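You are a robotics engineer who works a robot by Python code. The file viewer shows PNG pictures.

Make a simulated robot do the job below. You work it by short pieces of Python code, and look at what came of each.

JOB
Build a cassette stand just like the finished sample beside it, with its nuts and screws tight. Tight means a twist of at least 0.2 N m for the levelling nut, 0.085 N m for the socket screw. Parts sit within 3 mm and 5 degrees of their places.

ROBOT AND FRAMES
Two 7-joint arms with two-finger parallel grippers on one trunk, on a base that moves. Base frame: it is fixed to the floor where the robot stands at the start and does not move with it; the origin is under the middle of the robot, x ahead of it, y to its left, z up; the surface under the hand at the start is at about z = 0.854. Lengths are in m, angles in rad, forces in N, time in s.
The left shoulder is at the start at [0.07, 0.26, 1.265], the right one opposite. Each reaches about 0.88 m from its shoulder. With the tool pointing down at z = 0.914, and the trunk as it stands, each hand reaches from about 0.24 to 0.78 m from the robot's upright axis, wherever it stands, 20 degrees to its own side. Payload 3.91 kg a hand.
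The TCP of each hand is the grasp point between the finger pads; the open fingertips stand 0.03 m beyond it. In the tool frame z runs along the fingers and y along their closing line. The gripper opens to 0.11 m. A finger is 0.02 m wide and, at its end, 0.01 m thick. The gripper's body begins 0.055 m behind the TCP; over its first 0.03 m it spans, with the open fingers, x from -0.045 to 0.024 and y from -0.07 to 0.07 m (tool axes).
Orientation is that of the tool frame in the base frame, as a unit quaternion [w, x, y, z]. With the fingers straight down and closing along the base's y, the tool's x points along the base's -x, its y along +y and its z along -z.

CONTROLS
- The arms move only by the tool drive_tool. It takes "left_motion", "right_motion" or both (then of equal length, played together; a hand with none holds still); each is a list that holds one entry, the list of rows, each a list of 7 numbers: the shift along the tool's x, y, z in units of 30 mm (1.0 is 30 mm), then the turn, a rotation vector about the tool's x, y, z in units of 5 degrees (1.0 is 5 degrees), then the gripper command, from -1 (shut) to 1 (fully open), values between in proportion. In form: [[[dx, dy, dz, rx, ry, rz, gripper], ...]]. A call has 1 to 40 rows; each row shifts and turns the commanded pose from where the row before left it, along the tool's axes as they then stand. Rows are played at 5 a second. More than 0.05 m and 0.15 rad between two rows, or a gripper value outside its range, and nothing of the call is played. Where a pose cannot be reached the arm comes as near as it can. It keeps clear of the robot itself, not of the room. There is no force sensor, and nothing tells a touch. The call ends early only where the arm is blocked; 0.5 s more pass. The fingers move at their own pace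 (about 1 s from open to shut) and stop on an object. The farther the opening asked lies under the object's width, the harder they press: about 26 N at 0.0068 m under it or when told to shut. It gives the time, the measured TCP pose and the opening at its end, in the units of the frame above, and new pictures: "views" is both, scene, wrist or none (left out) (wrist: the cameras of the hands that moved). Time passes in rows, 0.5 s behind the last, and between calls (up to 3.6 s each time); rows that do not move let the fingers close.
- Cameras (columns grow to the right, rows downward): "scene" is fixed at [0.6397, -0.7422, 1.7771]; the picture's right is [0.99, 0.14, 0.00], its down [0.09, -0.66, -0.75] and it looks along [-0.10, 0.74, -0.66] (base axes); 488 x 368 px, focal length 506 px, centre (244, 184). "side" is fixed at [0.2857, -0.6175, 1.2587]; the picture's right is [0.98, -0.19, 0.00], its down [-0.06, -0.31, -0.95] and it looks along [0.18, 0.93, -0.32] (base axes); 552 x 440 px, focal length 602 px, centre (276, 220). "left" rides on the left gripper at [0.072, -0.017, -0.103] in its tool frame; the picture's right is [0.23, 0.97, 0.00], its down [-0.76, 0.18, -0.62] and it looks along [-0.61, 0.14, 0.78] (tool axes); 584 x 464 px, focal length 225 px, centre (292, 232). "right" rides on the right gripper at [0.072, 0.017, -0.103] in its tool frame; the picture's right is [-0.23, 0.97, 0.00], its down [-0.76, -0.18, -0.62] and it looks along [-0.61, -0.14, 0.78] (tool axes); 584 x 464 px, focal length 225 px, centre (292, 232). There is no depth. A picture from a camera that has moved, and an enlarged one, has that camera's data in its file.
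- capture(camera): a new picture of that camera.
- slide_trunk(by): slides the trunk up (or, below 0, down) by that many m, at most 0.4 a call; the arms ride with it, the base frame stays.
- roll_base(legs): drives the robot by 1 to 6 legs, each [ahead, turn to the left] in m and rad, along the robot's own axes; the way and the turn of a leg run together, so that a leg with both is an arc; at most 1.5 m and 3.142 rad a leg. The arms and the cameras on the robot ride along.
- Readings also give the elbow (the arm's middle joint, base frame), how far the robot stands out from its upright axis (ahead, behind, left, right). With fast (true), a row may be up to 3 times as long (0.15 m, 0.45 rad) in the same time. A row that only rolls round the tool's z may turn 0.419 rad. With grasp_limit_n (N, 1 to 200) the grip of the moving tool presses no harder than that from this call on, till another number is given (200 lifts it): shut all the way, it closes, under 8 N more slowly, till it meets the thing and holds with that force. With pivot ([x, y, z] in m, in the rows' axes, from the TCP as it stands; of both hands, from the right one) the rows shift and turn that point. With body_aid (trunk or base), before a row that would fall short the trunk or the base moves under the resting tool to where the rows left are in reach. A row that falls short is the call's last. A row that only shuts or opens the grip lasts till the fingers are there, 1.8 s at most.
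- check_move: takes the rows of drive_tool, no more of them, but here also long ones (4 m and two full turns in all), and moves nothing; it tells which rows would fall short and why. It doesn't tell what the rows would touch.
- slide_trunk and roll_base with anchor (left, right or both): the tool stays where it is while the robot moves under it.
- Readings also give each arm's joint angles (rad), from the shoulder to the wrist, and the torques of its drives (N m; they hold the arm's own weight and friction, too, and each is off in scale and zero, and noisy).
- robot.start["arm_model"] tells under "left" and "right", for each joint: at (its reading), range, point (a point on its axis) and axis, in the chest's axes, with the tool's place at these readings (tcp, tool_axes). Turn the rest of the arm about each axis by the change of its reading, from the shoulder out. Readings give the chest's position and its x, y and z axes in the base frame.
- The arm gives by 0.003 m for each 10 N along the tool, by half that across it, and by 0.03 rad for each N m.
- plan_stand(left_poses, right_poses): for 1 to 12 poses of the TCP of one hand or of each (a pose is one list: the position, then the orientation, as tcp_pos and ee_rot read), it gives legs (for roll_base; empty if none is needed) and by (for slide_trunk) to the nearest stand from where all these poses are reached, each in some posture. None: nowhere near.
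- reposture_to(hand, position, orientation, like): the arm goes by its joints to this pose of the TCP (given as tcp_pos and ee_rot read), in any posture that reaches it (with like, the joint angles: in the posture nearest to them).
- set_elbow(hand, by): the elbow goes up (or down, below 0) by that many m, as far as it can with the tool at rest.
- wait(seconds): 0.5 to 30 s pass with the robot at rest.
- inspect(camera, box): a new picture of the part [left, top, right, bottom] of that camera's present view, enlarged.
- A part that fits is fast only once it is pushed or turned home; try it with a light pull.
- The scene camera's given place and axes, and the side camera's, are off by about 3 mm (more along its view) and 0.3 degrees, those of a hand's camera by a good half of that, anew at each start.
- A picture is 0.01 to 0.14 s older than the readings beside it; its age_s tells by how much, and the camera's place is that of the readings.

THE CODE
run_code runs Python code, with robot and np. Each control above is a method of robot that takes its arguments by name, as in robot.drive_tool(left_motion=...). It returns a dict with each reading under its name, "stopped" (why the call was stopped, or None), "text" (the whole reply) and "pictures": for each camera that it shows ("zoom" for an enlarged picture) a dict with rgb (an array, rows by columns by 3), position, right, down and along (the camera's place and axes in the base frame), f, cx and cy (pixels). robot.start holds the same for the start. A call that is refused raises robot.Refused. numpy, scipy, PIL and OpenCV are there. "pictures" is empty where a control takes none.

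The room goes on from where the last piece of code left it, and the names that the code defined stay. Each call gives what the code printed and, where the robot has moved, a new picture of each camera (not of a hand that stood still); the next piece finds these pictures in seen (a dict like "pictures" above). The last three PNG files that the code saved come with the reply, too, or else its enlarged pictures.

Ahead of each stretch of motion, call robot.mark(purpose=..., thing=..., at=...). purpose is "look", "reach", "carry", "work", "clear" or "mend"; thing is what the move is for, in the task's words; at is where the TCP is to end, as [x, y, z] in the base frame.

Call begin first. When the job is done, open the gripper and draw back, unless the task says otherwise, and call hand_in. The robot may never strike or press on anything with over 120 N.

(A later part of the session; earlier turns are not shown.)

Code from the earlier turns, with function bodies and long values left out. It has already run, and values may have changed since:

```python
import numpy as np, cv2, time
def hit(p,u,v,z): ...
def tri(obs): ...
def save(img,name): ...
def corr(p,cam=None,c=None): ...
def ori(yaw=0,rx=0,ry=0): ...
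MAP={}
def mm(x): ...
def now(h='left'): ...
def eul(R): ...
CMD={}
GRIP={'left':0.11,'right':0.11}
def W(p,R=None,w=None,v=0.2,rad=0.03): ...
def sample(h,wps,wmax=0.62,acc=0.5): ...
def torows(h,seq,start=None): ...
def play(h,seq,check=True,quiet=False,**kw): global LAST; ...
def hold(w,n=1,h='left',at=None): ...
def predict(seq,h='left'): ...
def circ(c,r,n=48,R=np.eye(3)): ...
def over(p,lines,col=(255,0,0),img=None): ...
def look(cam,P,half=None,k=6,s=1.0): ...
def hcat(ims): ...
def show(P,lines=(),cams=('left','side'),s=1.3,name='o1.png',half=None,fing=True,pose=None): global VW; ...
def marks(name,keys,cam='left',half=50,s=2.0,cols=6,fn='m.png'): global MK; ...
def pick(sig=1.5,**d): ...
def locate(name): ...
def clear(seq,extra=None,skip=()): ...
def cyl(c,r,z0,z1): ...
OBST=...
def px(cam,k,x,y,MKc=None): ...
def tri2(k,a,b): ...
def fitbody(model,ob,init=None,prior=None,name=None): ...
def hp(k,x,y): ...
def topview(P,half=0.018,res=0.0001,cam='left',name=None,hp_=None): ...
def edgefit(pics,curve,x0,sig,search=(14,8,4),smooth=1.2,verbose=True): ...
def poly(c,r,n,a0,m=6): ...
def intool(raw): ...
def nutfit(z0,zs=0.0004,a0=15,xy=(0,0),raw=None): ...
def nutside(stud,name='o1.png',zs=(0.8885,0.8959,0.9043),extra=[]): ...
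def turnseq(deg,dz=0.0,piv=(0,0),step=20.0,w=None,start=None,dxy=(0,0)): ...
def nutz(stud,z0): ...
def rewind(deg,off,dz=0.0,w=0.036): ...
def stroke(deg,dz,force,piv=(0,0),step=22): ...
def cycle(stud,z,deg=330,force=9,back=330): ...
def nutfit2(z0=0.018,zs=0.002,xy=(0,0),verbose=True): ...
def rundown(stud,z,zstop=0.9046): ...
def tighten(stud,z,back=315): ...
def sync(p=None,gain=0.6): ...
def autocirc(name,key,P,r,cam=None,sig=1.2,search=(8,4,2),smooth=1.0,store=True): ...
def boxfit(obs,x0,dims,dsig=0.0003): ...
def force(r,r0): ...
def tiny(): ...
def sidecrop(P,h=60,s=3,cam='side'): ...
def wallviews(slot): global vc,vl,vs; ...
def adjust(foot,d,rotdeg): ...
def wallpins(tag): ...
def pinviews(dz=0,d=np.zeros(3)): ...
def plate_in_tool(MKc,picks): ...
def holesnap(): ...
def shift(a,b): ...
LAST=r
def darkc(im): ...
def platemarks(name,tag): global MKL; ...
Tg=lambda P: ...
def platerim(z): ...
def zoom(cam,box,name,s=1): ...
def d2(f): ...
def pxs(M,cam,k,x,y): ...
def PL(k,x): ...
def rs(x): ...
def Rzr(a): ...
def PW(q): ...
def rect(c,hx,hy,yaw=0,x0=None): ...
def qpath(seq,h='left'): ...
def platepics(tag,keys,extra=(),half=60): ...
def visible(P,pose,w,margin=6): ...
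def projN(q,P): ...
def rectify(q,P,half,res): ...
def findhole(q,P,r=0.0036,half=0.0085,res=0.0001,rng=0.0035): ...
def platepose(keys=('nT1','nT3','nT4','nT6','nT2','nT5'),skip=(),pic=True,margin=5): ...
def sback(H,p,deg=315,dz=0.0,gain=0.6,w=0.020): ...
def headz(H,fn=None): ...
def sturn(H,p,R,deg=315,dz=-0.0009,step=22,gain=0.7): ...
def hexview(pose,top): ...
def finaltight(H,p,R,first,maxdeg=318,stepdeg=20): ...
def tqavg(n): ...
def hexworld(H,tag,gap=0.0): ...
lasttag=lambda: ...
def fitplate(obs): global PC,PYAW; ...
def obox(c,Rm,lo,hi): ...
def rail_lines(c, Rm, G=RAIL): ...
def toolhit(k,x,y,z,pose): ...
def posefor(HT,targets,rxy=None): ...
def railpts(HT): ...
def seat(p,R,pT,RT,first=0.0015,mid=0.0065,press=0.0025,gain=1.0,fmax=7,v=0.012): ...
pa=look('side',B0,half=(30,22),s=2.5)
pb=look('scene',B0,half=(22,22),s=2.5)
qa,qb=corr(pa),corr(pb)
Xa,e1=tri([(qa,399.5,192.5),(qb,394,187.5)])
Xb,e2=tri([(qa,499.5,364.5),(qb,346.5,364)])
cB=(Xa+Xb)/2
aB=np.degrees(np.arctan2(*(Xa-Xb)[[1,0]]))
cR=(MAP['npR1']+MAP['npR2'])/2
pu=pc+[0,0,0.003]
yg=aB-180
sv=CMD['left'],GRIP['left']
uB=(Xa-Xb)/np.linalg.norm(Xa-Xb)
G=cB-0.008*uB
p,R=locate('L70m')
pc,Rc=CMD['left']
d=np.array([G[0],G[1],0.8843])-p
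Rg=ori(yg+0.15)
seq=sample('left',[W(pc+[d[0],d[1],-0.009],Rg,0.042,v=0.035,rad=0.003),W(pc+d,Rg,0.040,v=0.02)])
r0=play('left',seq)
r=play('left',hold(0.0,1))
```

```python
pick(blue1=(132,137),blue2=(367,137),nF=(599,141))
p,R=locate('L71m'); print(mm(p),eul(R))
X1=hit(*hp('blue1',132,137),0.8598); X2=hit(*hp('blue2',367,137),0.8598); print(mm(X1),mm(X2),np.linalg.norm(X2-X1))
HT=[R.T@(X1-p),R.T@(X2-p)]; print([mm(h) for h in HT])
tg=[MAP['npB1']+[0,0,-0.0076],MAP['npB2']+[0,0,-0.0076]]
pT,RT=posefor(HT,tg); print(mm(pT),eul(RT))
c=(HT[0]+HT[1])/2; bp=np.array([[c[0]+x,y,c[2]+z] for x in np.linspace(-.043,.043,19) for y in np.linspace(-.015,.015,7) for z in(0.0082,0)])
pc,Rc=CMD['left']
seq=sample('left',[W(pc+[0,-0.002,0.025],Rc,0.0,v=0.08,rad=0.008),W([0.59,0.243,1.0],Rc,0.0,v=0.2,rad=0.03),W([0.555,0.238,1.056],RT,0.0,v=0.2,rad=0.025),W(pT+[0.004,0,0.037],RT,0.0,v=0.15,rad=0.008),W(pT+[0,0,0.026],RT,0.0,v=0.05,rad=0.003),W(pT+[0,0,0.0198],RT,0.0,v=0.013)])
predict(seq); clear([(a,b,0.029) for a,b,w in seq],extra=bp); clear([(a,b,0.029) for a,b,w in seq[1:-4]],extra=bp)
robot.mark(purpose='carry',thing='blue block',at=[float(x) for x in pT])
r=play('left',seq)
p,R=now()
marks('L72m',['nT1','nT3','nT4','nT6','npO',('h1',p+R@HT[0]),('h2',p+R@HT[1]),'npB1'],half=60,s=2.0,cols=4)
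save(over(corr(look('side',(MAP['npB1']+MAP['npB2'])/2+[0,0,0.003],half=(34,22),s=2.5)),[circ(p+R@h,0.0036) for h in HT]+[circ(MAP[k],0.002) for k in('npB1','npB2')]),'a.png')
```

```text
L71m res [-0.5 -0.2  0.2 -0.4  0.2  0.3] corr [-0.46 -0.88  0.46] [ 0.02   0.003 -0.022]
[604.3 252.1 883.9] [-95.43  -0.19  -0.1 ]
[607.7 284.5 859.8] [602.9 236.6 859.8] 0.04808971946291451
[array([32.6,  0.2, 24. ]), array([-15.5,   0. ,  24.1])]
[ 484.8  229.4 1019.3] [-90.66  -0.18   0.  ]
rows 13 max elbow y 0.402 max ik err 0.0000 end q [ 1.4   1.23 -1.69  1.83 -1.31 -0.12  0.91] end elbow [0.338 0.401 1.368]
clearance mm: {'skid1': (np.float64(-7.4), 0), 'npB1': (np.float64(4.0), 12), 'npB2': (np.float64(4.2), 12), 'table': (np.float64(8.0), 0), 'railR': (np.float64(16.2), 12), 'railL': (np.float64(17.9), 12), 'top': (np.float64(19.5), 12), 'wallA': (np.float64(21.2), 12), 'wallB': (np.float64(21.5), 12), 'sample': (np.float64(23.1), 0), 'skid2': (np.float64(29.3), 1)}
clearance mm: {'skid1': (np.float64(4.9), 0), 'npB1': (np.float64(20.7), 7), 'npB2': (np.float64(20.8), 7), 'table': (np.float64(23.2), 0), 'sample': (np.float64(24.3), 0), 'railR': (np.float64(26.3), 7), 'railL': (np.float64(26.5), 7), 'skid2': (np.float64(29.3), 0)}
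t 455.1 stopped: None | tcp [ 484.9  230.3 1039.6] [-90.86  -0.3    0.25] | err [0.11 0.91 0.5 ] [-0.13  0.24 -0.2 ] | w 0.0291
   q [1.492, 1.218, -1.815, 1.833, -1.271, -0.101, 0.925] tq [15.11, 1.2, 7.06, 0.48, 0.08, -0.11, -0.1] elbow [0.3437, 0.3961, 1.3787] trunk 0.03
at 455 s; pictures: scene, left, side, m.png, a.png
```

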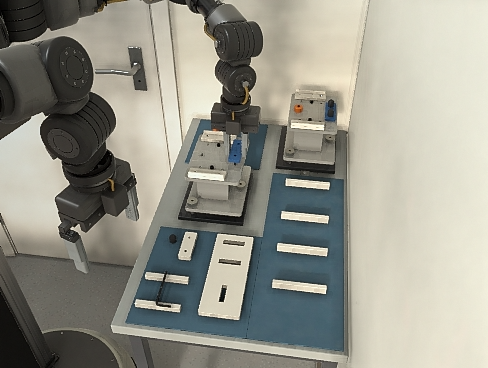

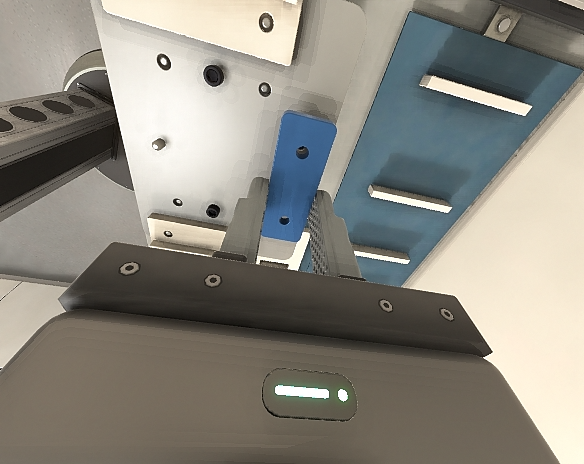

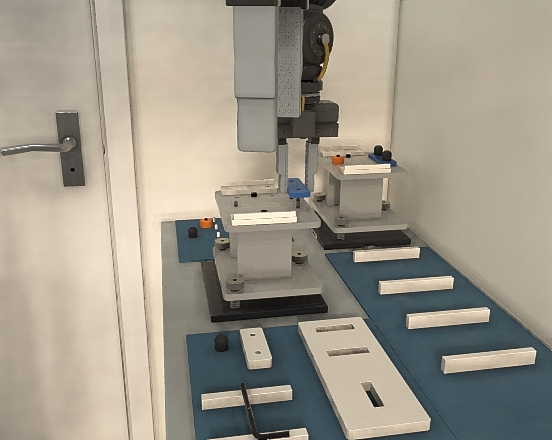

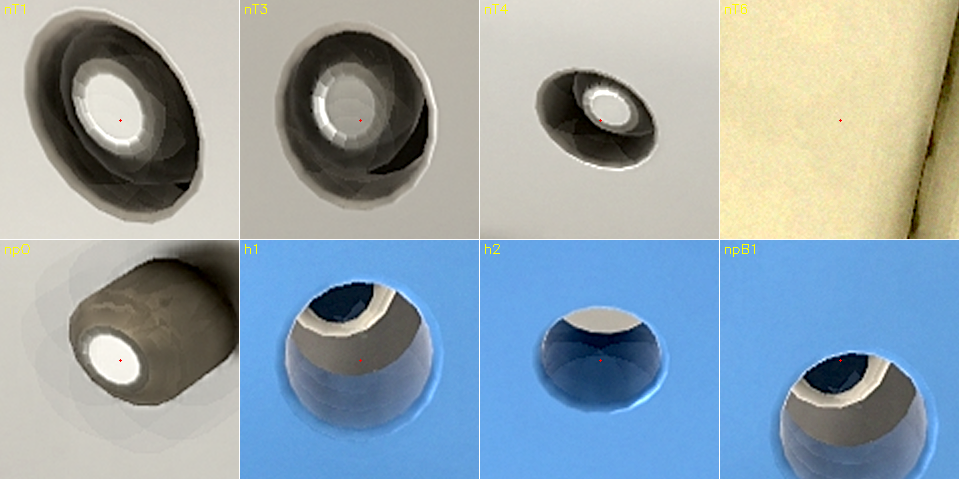

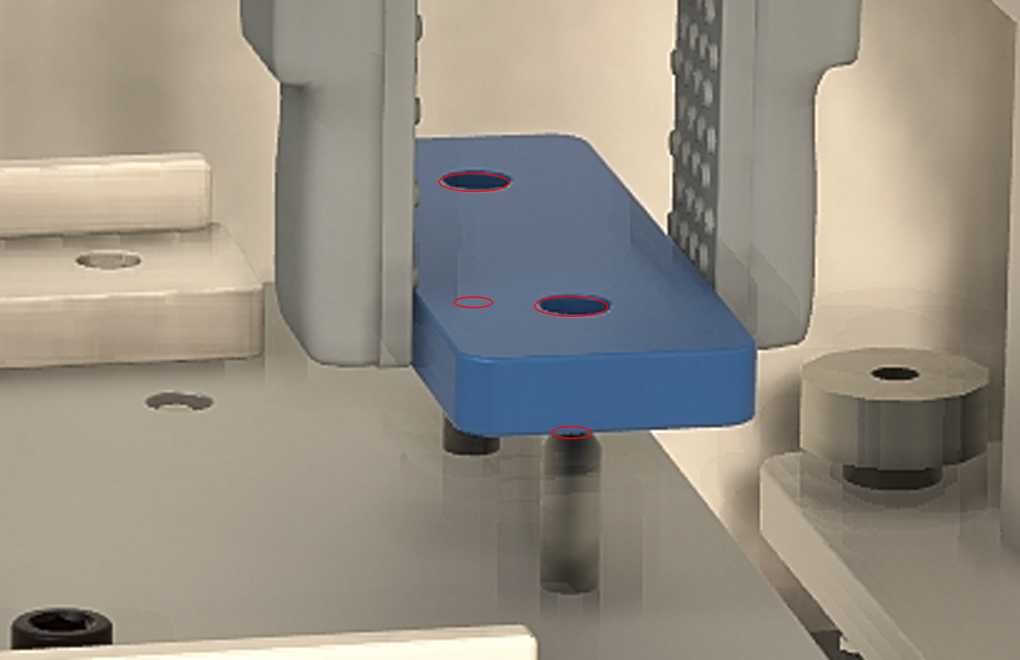

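```python
pick(nT1=(113,115),nT3=(357,116),nT4=(597,119),npO=(113,361))
p,R=locate('L72m'); print(mm(p),eul(R))
HT=[toolhit('h1',360,357,HT[0][2],(p,R)),toolhit('h2',602,359,HT[1][2],(p,R))]; print([mm(h) for h in HT],np.linalg.norm(HT[1]-HT[0]))
for h,k in zip(HT,('npB1','npB2')): print(k,'off',mm(MAP[k]-(p+R@h)))
pT,RT=posefor(HT,tg); print(mm(pT),eul(RT),mm(pT-p))
assert np.linalg.norm((pT-p)[:2])<0.0025
rfree=LAST
ok=seat(p,R,pT,RT,mid=0.008,press=0.004,v=0.014)
p,R=now()
save(hcat([look('left',(MAP['npB1']+MAP['npB2'])/2-[0,0,0.007],half=(40,50),s=1.1)['rgb'],look('side',(MAP['npB1']+MAP['npB2'])/2-[0,0,0.004],half=(30,22),s=2.5)['rgb']]),'a.png')
```

```text
L72m res [ 0.   0.2 -0.1  0.2 -0.4  0.4  0.4 -0.8] corr [ 0.1  -0.07  0.35] [-0.008 -0.002  0.01 ]
[ 485.   230.2 1039.3] [-90.87  -0.31   0.24]
[array([32.7,  0.2, 24. ]), array([-15.4,   0.1,  24.1])] 0.048129031112686724
npB1 off [ -0.2  -0.9 -12.3]
npB2 off [ -0.2  -0.8 -12.4]
[ 484.7  229.3 1019.3] [-90.82  -0.18   0.  ] [ -0.3  -0.9 -20. ]
t 456.2 stopped: None | tcp [ 484.5  229.7 1030.3] [-90.83  -0.23  -0.29] | err [-0.01  1.12 -0.85] [-0.18 -0.05 -0.22] | w 0.0291
   q [1.47, 1.215, -1.817, 1.829, -1.244, -0.12, 0.922] tq [15.09, 1.89, 6.92, 0.72, 0.07, -0.16, -0.1] elbow [0.3427, 0.3986, 1.3733] trunk 0.03
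F [-0.  -0.2  0.1]
t 457.7 stopped: None | tcp [ 483.4  229.2 1019.5] [-90.9   -0.2   -0.23] | err [-1.1   0.65  4.4 ] [-0.16  0.   -0.29] | w 0.0291
   q [1.438, 1.206, -1.822, 1.808, -1.211, -0.133, 0.906] tq [11.68, 1.33, 4.8, 0.85, 0.25, 0.12, -0.1] elbow [0.3455, 0.3969, 1.3654] trunk 0.03
F [0.6 1.1 9.4]
at 458 s; pictures: scene, left, side, a.png
```

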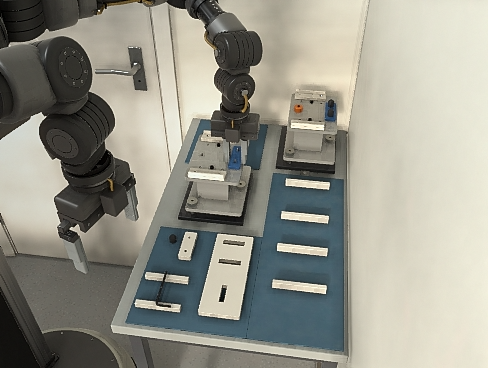

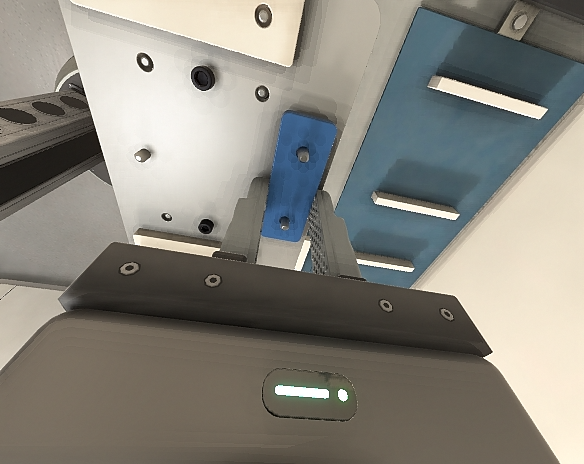

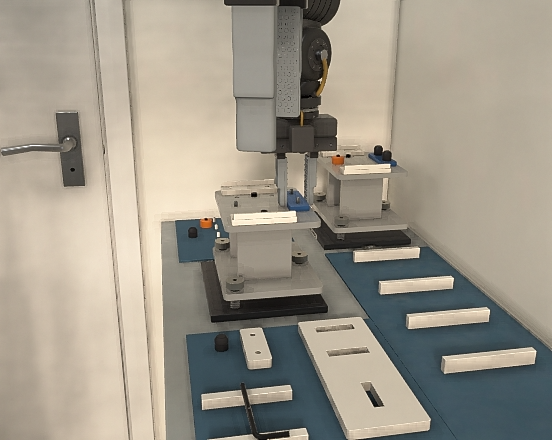

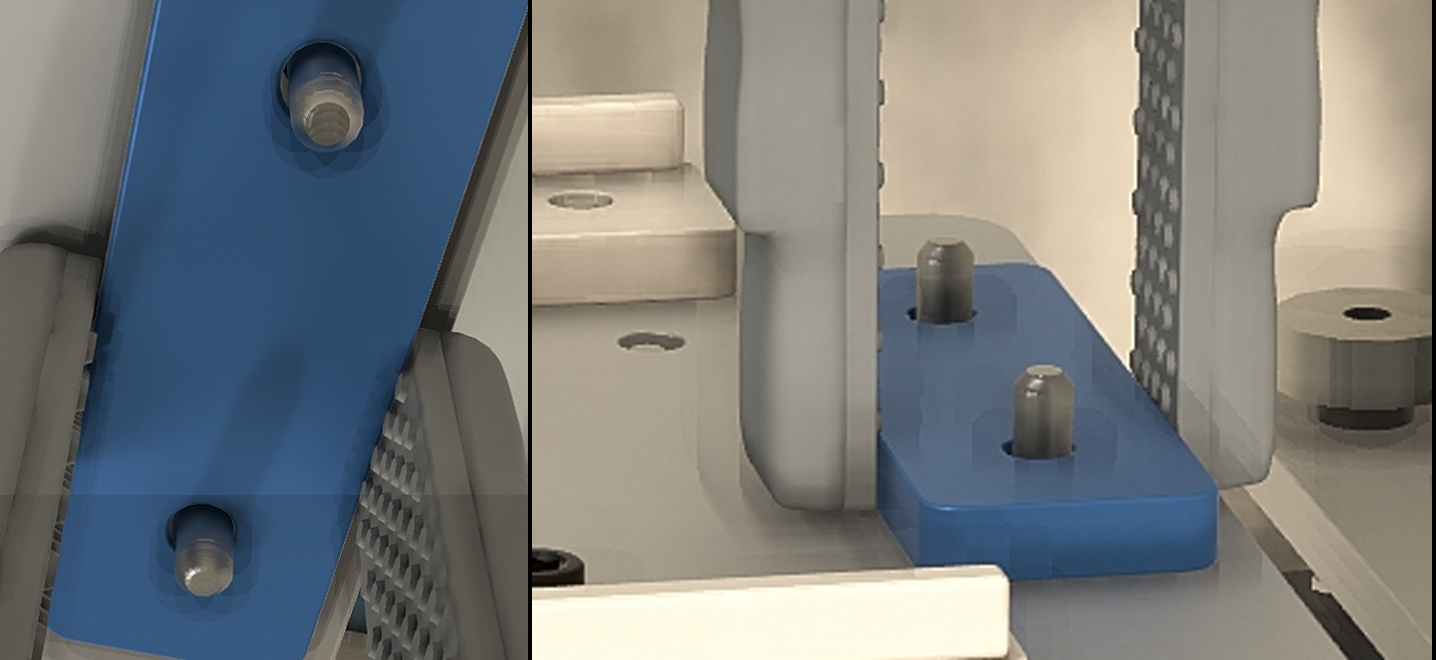

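```python
cBl=(MAP['npB1']+MAP['npB2'])/2
OBST['blue']=([cBl[0]-.016,cBl[1]-.043,0.987],[cBl[0]+.016,cBl[1]+.043,0.9955])
OBST['skid1']=([0.609,0.306,0.85],[0.72,0.316,0.8705]); OBST['skid2']=([0.608,0.176,0.85],[0.72,0.186,0.8705])
C=MAP['capR']; pc,Rc=CMD['left']; pu=pc+[0,0,0.004]
sv=CMD['left'],GRIP['left']; CMD['left']=(pu,Rc); GRIP['left']=0.040
for yg in(-90,-110):
    seq=sample('left',[W(pu+[0,0,0.033],Rc,0.040,v=0.12,rad=0.012),W([0.385,0.105,1.05],ori((yg-90)/2),0.036,v=0.2,rad=0.03),W([C[0],C[1],0.99],ori(yg),0.034,v=0.2,rad=0.03),W([C[0],C[1],0.919],ori(yg),0.034,v=0.14,rad=0.005),W([C[0],C[1],0.909],ori(yg),0.034,v=0.025)],wmax=0.68)
    predict(seq); clear(seq[1:]+[(np.r_[C[:2],0.884],ori(yg),0.03)],skip=('capR',))
CMD['left'],GRIP['left']=sv
def cap_lines(top): return [circ(top,0.006),circ(top-[0,0,0.005],0.009),circ(top-[0,0,0.0185],0.009)]
save(hcat([over(corr(look('side',C-[0,0,0.009],half=(16,16),s=3)),cap_lines(C)),over(corr(look('scene',C-[0,0,0.009],half=(12,12),s=4)),cap_lines(C))]),'a.png')
```

```text
rows 14 max elbow y 0.400 max ik err 0.0000 end q [ 1.13  0.79 -1.88  2.03 -1.12 -0.55  1.49] end elbow [0.401 0.276 1.268]
clearance mm: {'holder': (np.float64(1.4), 13), 'table': (np.float64(1.8), 13), 'railR': (np.float64(16.7), 3), 'npB2': (np.float64(19.0), 1), 'top': (np.float64(19.6), 13), 'blue': (np.float64(23.4), 0), 'scrT5': (np.float64(28.3), 2)}
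rows 14 max elbow y 0.400 max ik err 0.0000 end q [ 1.13  0.79 -1.89  2.03 -1.11 -0.55  1.15] end elbow [0.402 0.275 1.269]
clearance mm: {'railR': (np.float64(-5.0), 12), 'top': (np.float64(-4.2), 13), 'holder': (np.float64(-0.7), 13), 'table': (np.float64(1.8), 13), 'npB2': (np.float64(19.0), 1), 'blue': (np.float64(23.4), 0), 'scrT5': (np.float64(28.2), 2), 'wallB': (np.float64(30.0), 13)}
at 458 s; pictures: a.png
```

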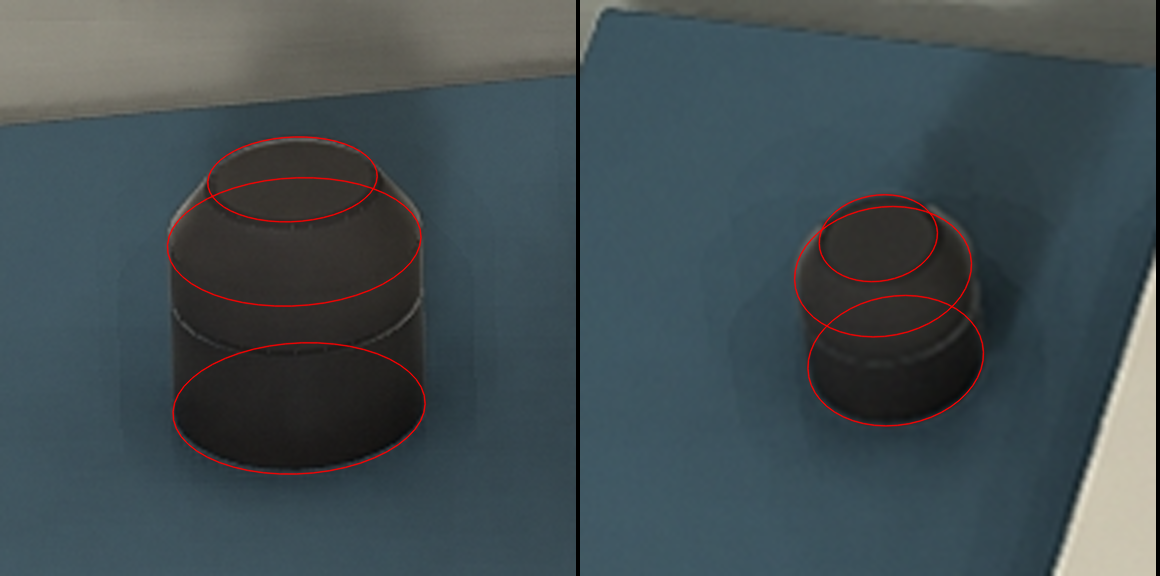

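```python
yg=-175
robot.mark(purpose='clear',thing='blue block',at=[float(pu[0]),float(pu[1]),1.052])
play('left',[(pu,Rc,0.040)]*2,quiet=True)
seq=sample('left',[W(pu+[0,0,0.033],ori(-94),0.040,v=0.12,rad=0.012),W([0.385,0.105,1.05],ori(-145),0.036,v=0.2,rad=0.03),W([C[0],C[1],0.995],ori(yg+5),0.034,v=0.2,rad=0.03),W([C[0],C[1],0.96],ori(yg),0.034,v=0.14,rad=0.01),W([C[0],C[1],0.919],ori(yg),0.034,v=0.14,rad=0.005),W([C[0],C[1],0.909],ori(yg),0.034,v=0.025)],wmax=0.9)
predict(seq); clear(seq[1:]+[(np.r_[C[:2],0.884],ori(yg),0.03)],skip=('capR',))
robot.mark(purpose='reach',thing='first black cap',at=[float(C[0]),float(C[1]),0.8845])
r=play('left',seq,fast=True)
MAP['hold1']=MAP['scr1']-[0,0,0.0099]; MAP['hold2']=MAP['scr2']-[0,0,0.0099]
marks('L73m',['capR','hold1','hold2','nR','matRn'],half=70,s=2.0,cols=5)
show(C,cap_lines(C))
```

```text
rows 15 max elbow y 0.400 max ik err 0.0000 end q [ 1.14  0.79 -1.91  2.03 -1.1  -0.55  0.02] end elbow [0.404 0.274 1.271]
clearance mm: {'table': (np.float64(1.8), 14), 'holder': (np.float64(13.9), 14), 'railR': (np.float64(16.4), 4), 'npB2': (np.float64(19.2), 1), 'top': (np.float64(20.3), 10), 'blue': (np.float64(24.4), 0), 'scrT5': (np.float64(28.2), 2)}
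t 461.8 stopped: None | tcp [351.4  64.7 911.4] [-175.22    0.31    0.05] | err [0.95 1.89 2.44] [ 0.31  0.05 -0.22] | w 0.0344
   q [1.232, 0.757, -2.04, 2.047, -1.03, -0.529, 0.054] tq [16.57, 3.01, 4.94, 2.72, 0.1, -0.07, -0.11] elbow [0.4161, 0.2659, 1.2889] trunk 0.03
panel x offsets [0, 763]
at 462 s; pictures: scene, left, side, m.png, o1.png
```

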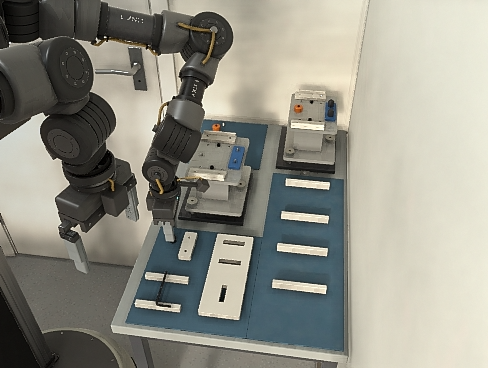

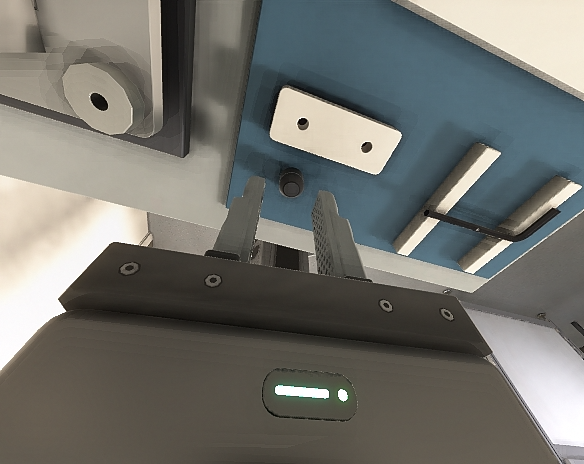

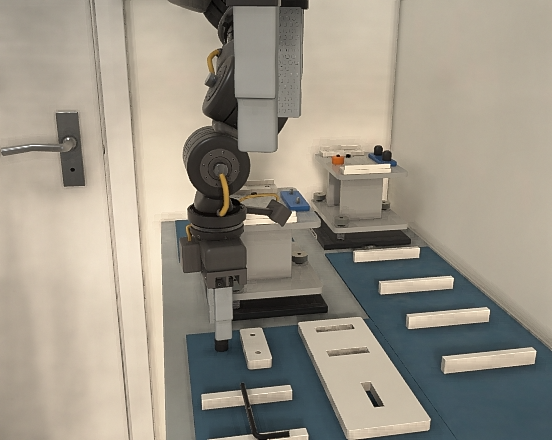

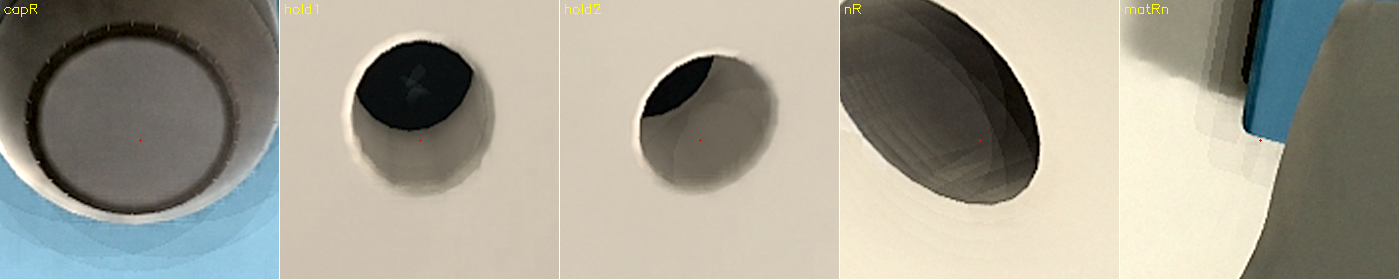

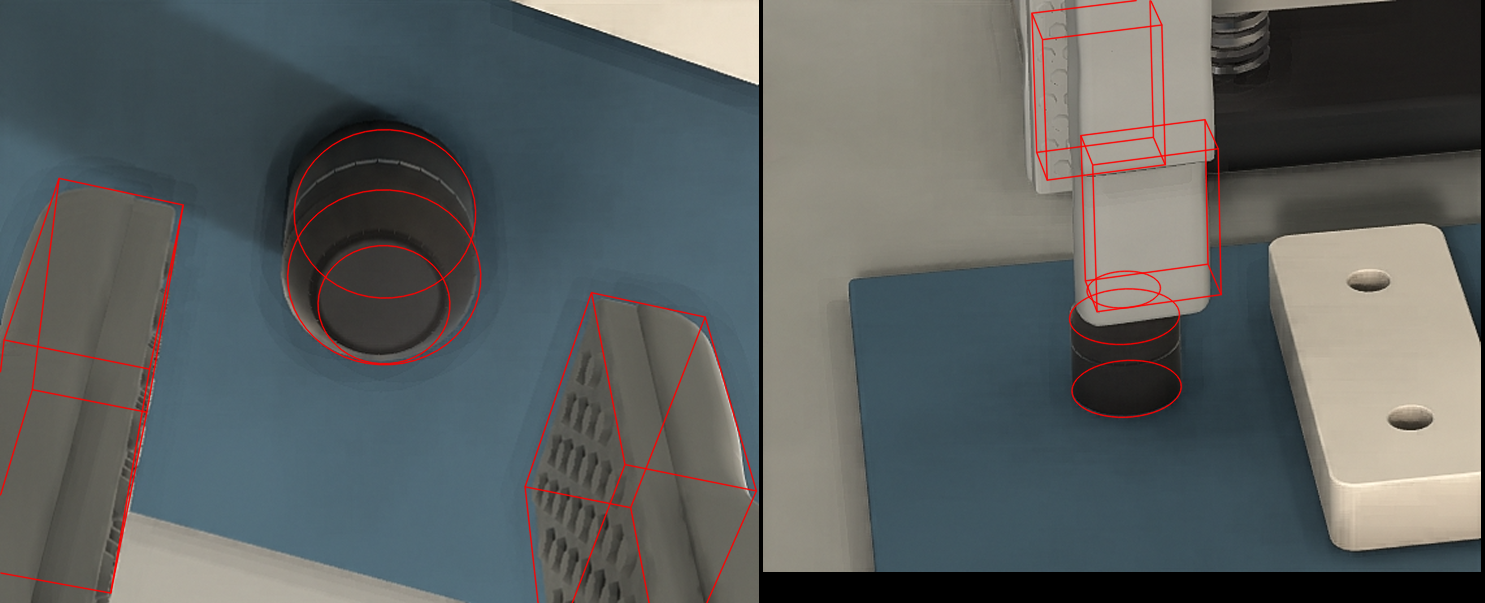

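```python
pick(capR=(132,124),hold1=(423,115),hold2=(707,122),matRn=(1243,131),nR=(935,97),sig=2.5)
p,R=locate('L73m'); print(mm(p),eul(R))
X=hit(*hp('capR',132,124),C[2]); print(mm(X))
pc,Rc=CMD['left']; d=np.array([X[0],X[1],0.8845])-p; print(mm(d))
assert np.linalg.norm(d[:2])<0.004
seq=sample('left',[W(pc+[d[0],d[1],-0.014],Rc,0.031,v=0.04,rad=0.003),W(pc+d,Rc,0.029,v=0.022)])
r0=play('left',seq)
r=play('left',hold(0.0,1))
print(force(r,r0))
marks('L74m',['capR','hold1','hold2','nR'],half=90,s=1.7,cols=5)
show(C,cap_lines(C))
```

```text
L73m res [ 0.7  0.4 -1.2 -0.  -0.4 -0.4  1.3 -0.3  0.1  0.4] corr [0.2  0.51 1.57] [-0.01   0.027 -0.024]
[350.1  64.1 910.5] [-175.19    0.3     0.05]
[350.5  63.1 870.1]
[  0.4  -1.  -26. ]
t 463.5 stopped: None | tcp [351.4  62.3 884.3] [-175.2     0.09    0.22] | err [0.58 0.45 1.37] [ 0.09  0.22 -0.2 ] | w 0.0292
   q [1.171, 0.742, -2.039, 1.967, -0.967, -0.539, -0.021] tq [16.59, 3.7, 4.53, 3.23, 0.02, -0.13, -0.04] elbow [0.4089, 0.2591, 1.2707] trunk 0.03
t 464.1 stopped: None | tcp [351.4  62.3 884.3] [-175.2     0.09    0.25] | err [0.64 0.45 1.3 ] [ 0.09  0.25 -0.2 ] | w 0.0173
   q [1.171, 0.742, -2.039, 1.965, -0.967, -0.538, -0.021] tq [17.13, 3.16, 4.71, 2.96, 0.0, -0.12, -0.03] elbow [0.4089, 0.2591, 1.2707] trunk 0.03
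[-0.2  0.1 -0.5]
panel x offsets [0, 763]
at 464 s; pictures: scene, left, side, m.png, o1.png
```

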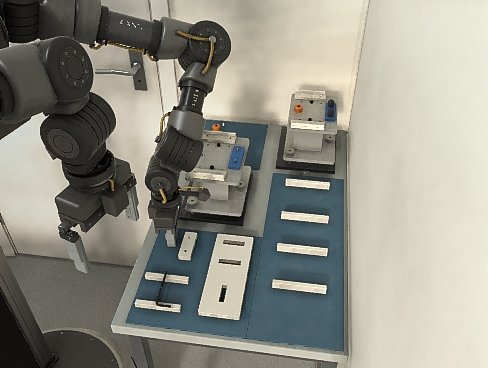

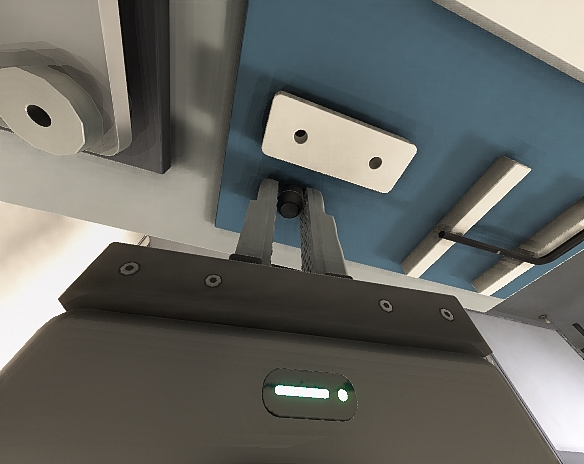

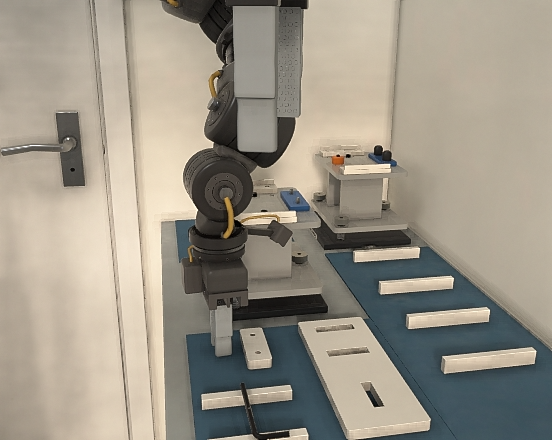

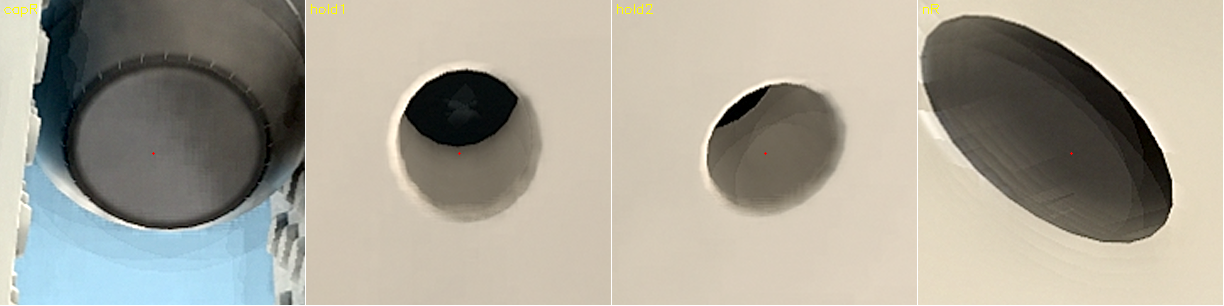

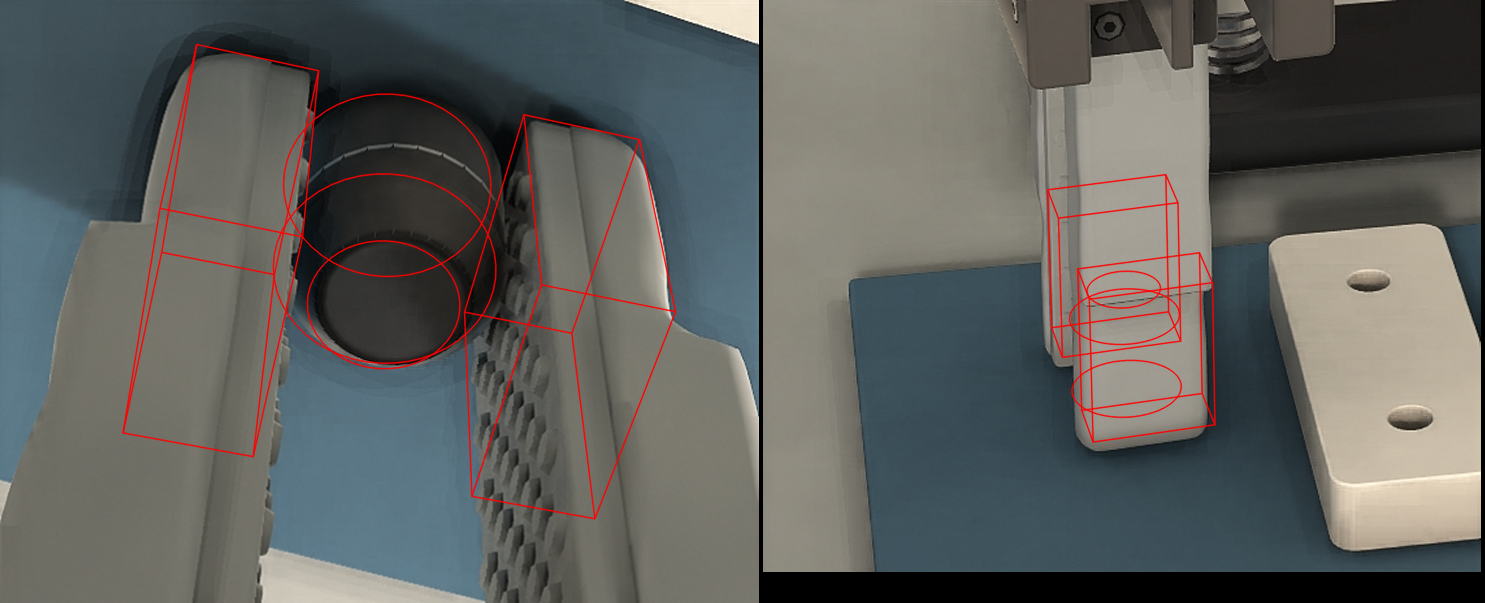

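```python
pick(hold1=(469,144),hold2=(776,148),nR=(1046,129),sig=2.5)
p,R=locate('L74m'); print(mm(p),eul(R))
X=hit(*hp('capR',168,146),C[2]); CT=R.T@(X-p); print(mm(X),'top in tool',mm(CT))
CB=CT+[0,0,0.0184]
OBST.pop('capR')
RT=ori(-95); tgt=MAP['npB2']+[0,0,-0.0077]; pT=tgt-RT@CB; print(mm(pT))
cp=np.array([CB+[0.009*np.cos(a),0.009*np.sin(a),0] for a in np.linspace(0,6.28,12)]+[CB])
pc,Rc=CMD['left']
seq=sample('left',[W(pc+[0,0,0.03],Rc,0.0,v=0.1,rad=0.008),W([0.357,0.066,1.0],ori(-168),0.0,v=0.2,rad=0.03),W([0.39,0.105,1.056],ori(-148),0.0,v=0.2,rad=0.03),W(pT+[-0.003,-0.003,0.029],RT,0.0,v=0.2,rad=0.008),W(pT+[0,0,0.018],RT,0.0,v=0.05,rad=0.003),W(pT+[0,0,0.0117],RT,0.0,v=0.013)],wmax=0.9)
predict(seq); clear([(a,b,0.0175) for a,b,w in seq[1:]],extra=cp)
Q=qpath(seq); assert max(e for q,e in Q)<1e-4
```

```text
L74m res [-0.7 -0.4  0.3 -0.6  0.2  0.6] corr [-0.32  0.15  0.98] [ 0.006  0.015 -0.033]
[350.6  62.4 883.6] [-175.16    0.1     0.24]
[350.8  62.3 870.1] top in tool [ 0.2  0.1 13.5]
[ 484.5  213.7 1027. ]
rows 16 max elbow y 0.390 max ik err 0.0000 end q [ 1.58  1.18 -1.95  1.86 -1.21 -0.1   0.91] end elbow [0.354 0.388 1.39 ]
clearance mm: {'npB2': (np.float64(4.1), 14), 'blue': (np.float64(11.4), 14), 'top': (np.float64(19.7), 14), 'railR': (np.float64(20.1), 7), 'holder': (np.float64(22.3), 0), 'wallB': (np.float64(23.9), 14), 'table': (np.float64(27.7), 0)}
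at 464 s; pictures: none, as the robot has not moved
```

```python
robot.mark(purpose='carry',thing='first black cap',at=[float(x) for x in pT])
r=play('left',seq,fast=True)
p,R=platepose(keys=('nT1','nT3','nT4','nT6'),margin=3); print(mm(p),eul(R))
print('off',mm(MAP['npB2']-(p+R@CB)))
show(MAP['npB2']+[0,0,0.008],cap_lines(p+R@CT)+[circ(MAP['npB2'],0.002)],pose=(p,R),half=(30,24),s=2.2,fing=False)
```

```text
t 467.8 stopped: None | tcp [ 484.4  214.7 1040.6] [-95.17  -0.11   0.1 ] | err [-0.12  1.02  1.88] [-0.11  0.1  -0.17] | w 0.0173
   q [1.6, 1.176, -1.972, 1.864, -1.208, -0.093, 0.915] tq [15.11, 0.37, 6.74, 0.72, 0.1, -0.17, -0.06] elbow [0.3547, 0.3883, 1.3923] trunk 0.03
L61a res [ 0.2  0.   0.1  0.2 -0.6 -0.6] corr [-0.39 -0.75  0.09] [ 0.011 -0.02   0.021]
[ 483.9  215.2 1040.1] [-95.2  -0.1   0.1]
off [ 0.7 -1.4 -5.3]
panel x offsets [0, 796]
at 468 s; pictures: scene, left, side, pp.png, o1.png
```

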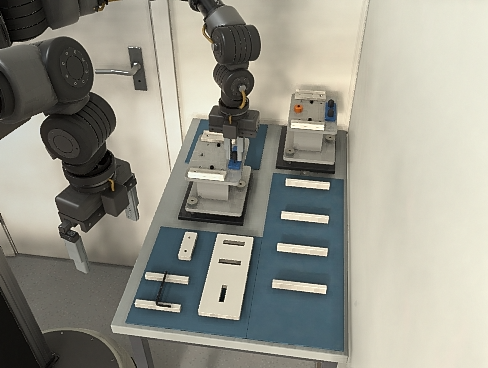

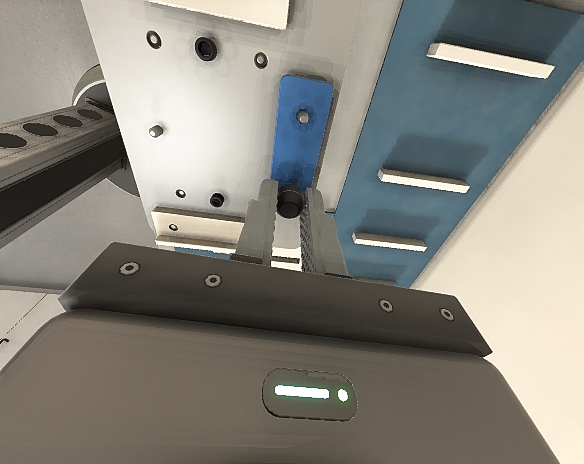

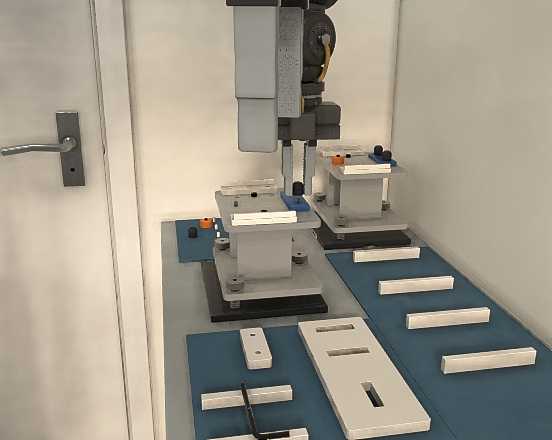

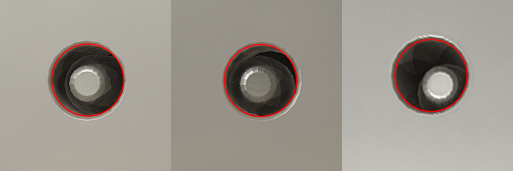

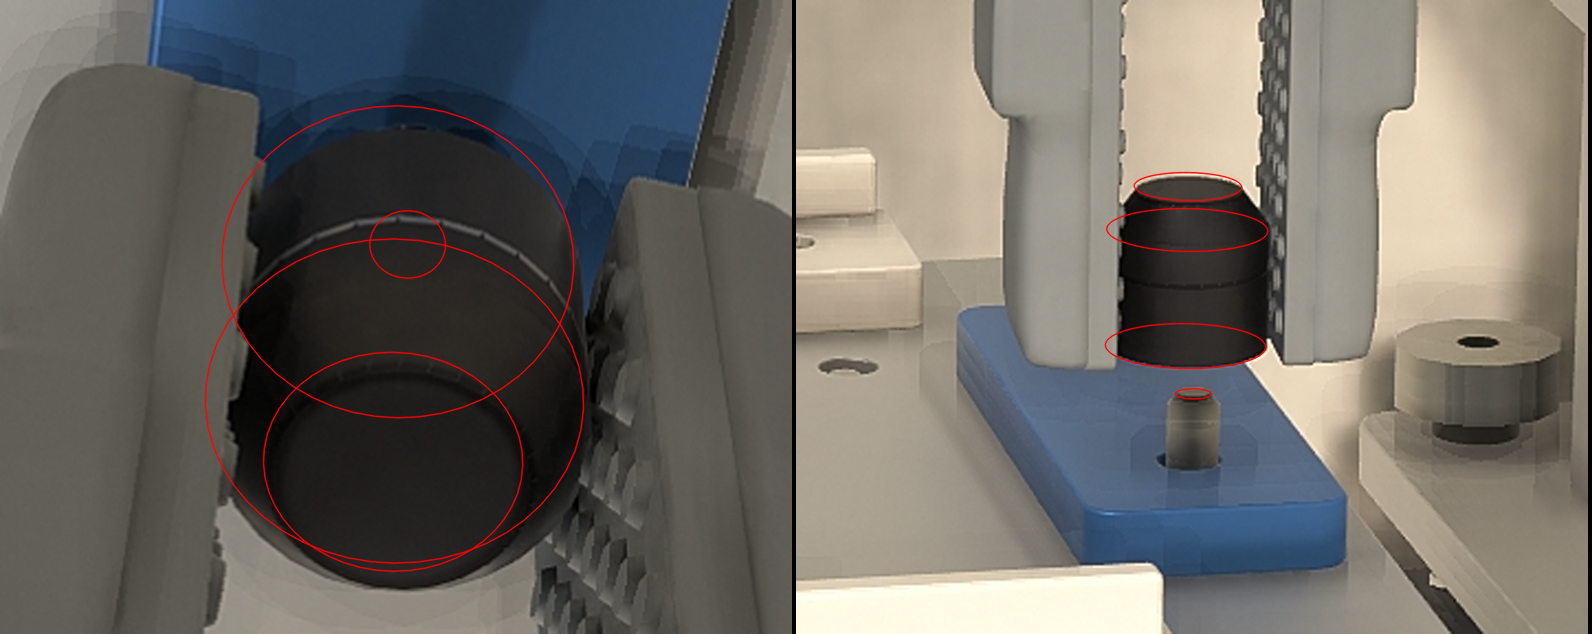

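```python
pT=tgt-R@CB; rfree=LAST
ok=seat(p,R,pT,R,first=0.0025,mid=0.0083,press=0.004)
p,R=platepose(keys=('nT1','nT3','nT4','nT6'),margin=3,pic=False); print(mm(p),eul(R))
print('off',mm(tgt-(p+R@CB)))
save(over(corr(look('side',MAP['npB2'],half=(24,18),s=3)),cap_lines(tgt+[0,0,0.0184])),'a.png')
```

```text
t 468.9 stopped: None | tcp [ 484.9  212.5 1031.7] [-95.28  -0.2    0.13] | err [-0.3   0.27  1.3 ] [-0.2   0.13 -0.28] | w 0.0173
   q [1.58, 1.166, -1.974, 1.847, -1.189, -0.098, 0.908] tq [15.39, 0.36, 6.99, 0.72, 0.17, -0.13, -0.01] elbow [0.3552, 0.3869, 1.391] trunk 0.03
F [-0.   0.3 -0.7]
t 469.9 stopped: None | tcp [ 484.6  213.9 1027.6] [-95.18  -0.03  -0.09] | err [-0.59  1.7   5.84] [-0.03 -0.09 -0.18] | w 0.0173
   q [1.564, 1.159, -1.974, 1.836, -1.176, -0.106, 0.904] tq [11.62, -1.19, 4.94, 1.11, 0.96, 0.46, -0.09] elbow [0.3578, 0.3849, 1.3861] trunk 0.03
F [ 0.6  4.2 11. ]
L62a res [-0.2  0.7 -0.  -0.6  0.3 -0.2] corr [-0.3  -0.12  0.35] [ 0.004  0.016 -0.022]
[ 484.4  213.8 1027.2] [-95.15  -0.03  -0.09]
off [ 0.1 -0.1 -0.2]
at 470 s; pictures: scene, left, side, t.png, a.png
```

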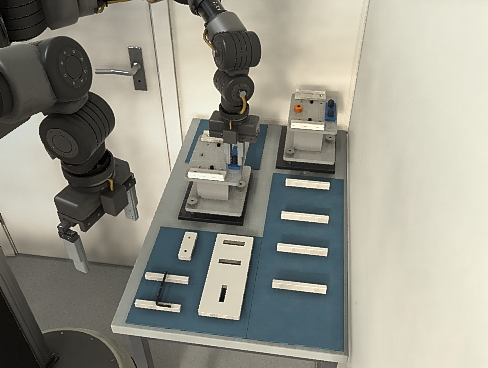

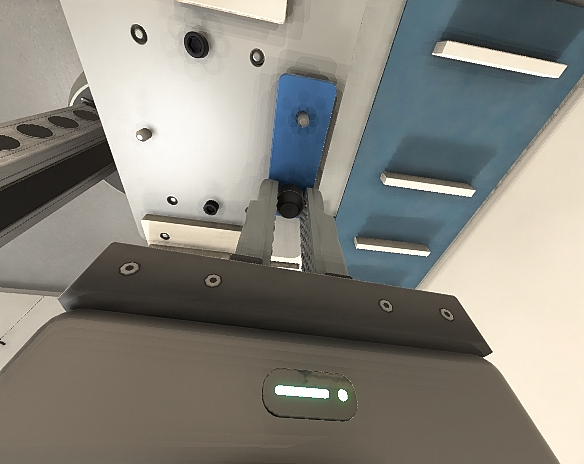

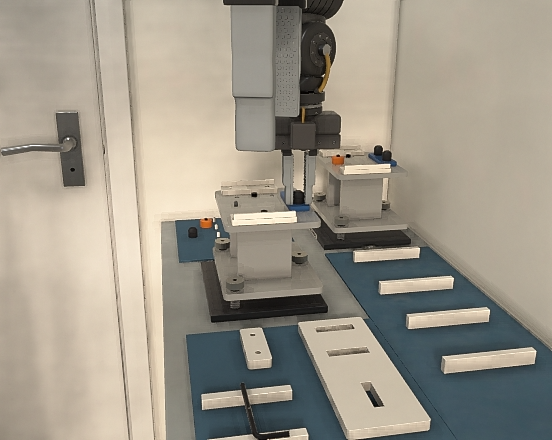

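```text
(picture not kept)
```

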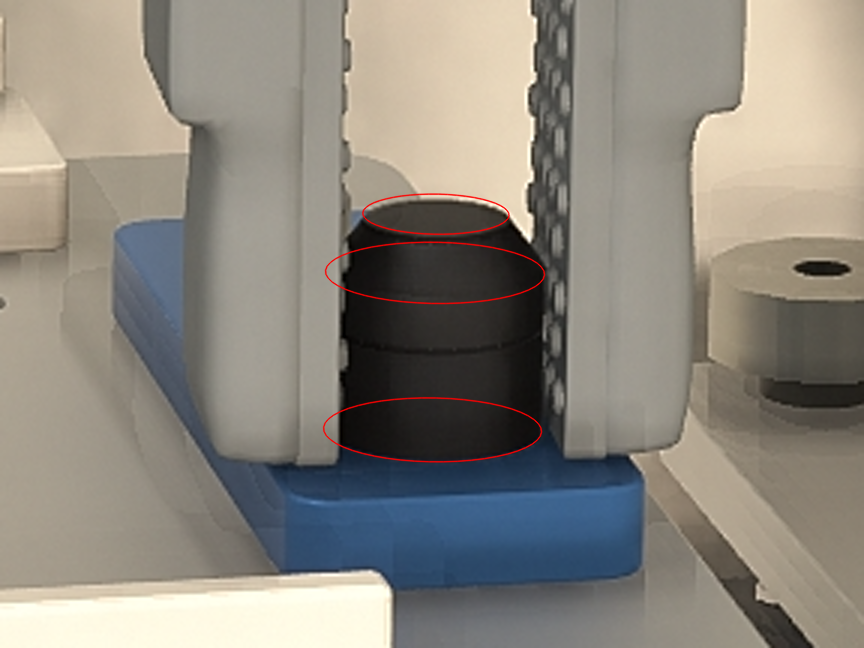

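```python
robot.mark(purpose='work',thing='first black cap',at=[float(x) for x in pT])
pc,Rc=CMD['left']; print(mm(pc))
r=play('left',sample('left',[W(pc+[0,0.0008,0.0078],Rc,0.0,v=0.016)])); print('F',force(r,rfree))
save(over(corr(look('side',MAP['npB2'],half=(24,18),s=3)),cap_lines(tgt+[0,0,0.0184])),'a.png')
```

```text
[ 485.2  212.2 1021.7]
t 470.7 stopped: None | tcp [ 484.7  213.7 1026.6] [-95.28  -0.28   0.22] | err [-0.47  0.63 -2.9 ] [-0.28  0.22 -0.28] | w 0.0173
   q [1.567, 1.164, -1.972, 1.843, -1.178, -0.105, 0.904] tq [18.08, 1.11, 7.94, 0.54, -0.18, -0.24, -0.05] elbow [0.3575, 0.3857, 1.3865] trunk 0.03
F [ 0.2 -1.3 -7.8]
at 471 s; pictures: scene, side, a.png
```

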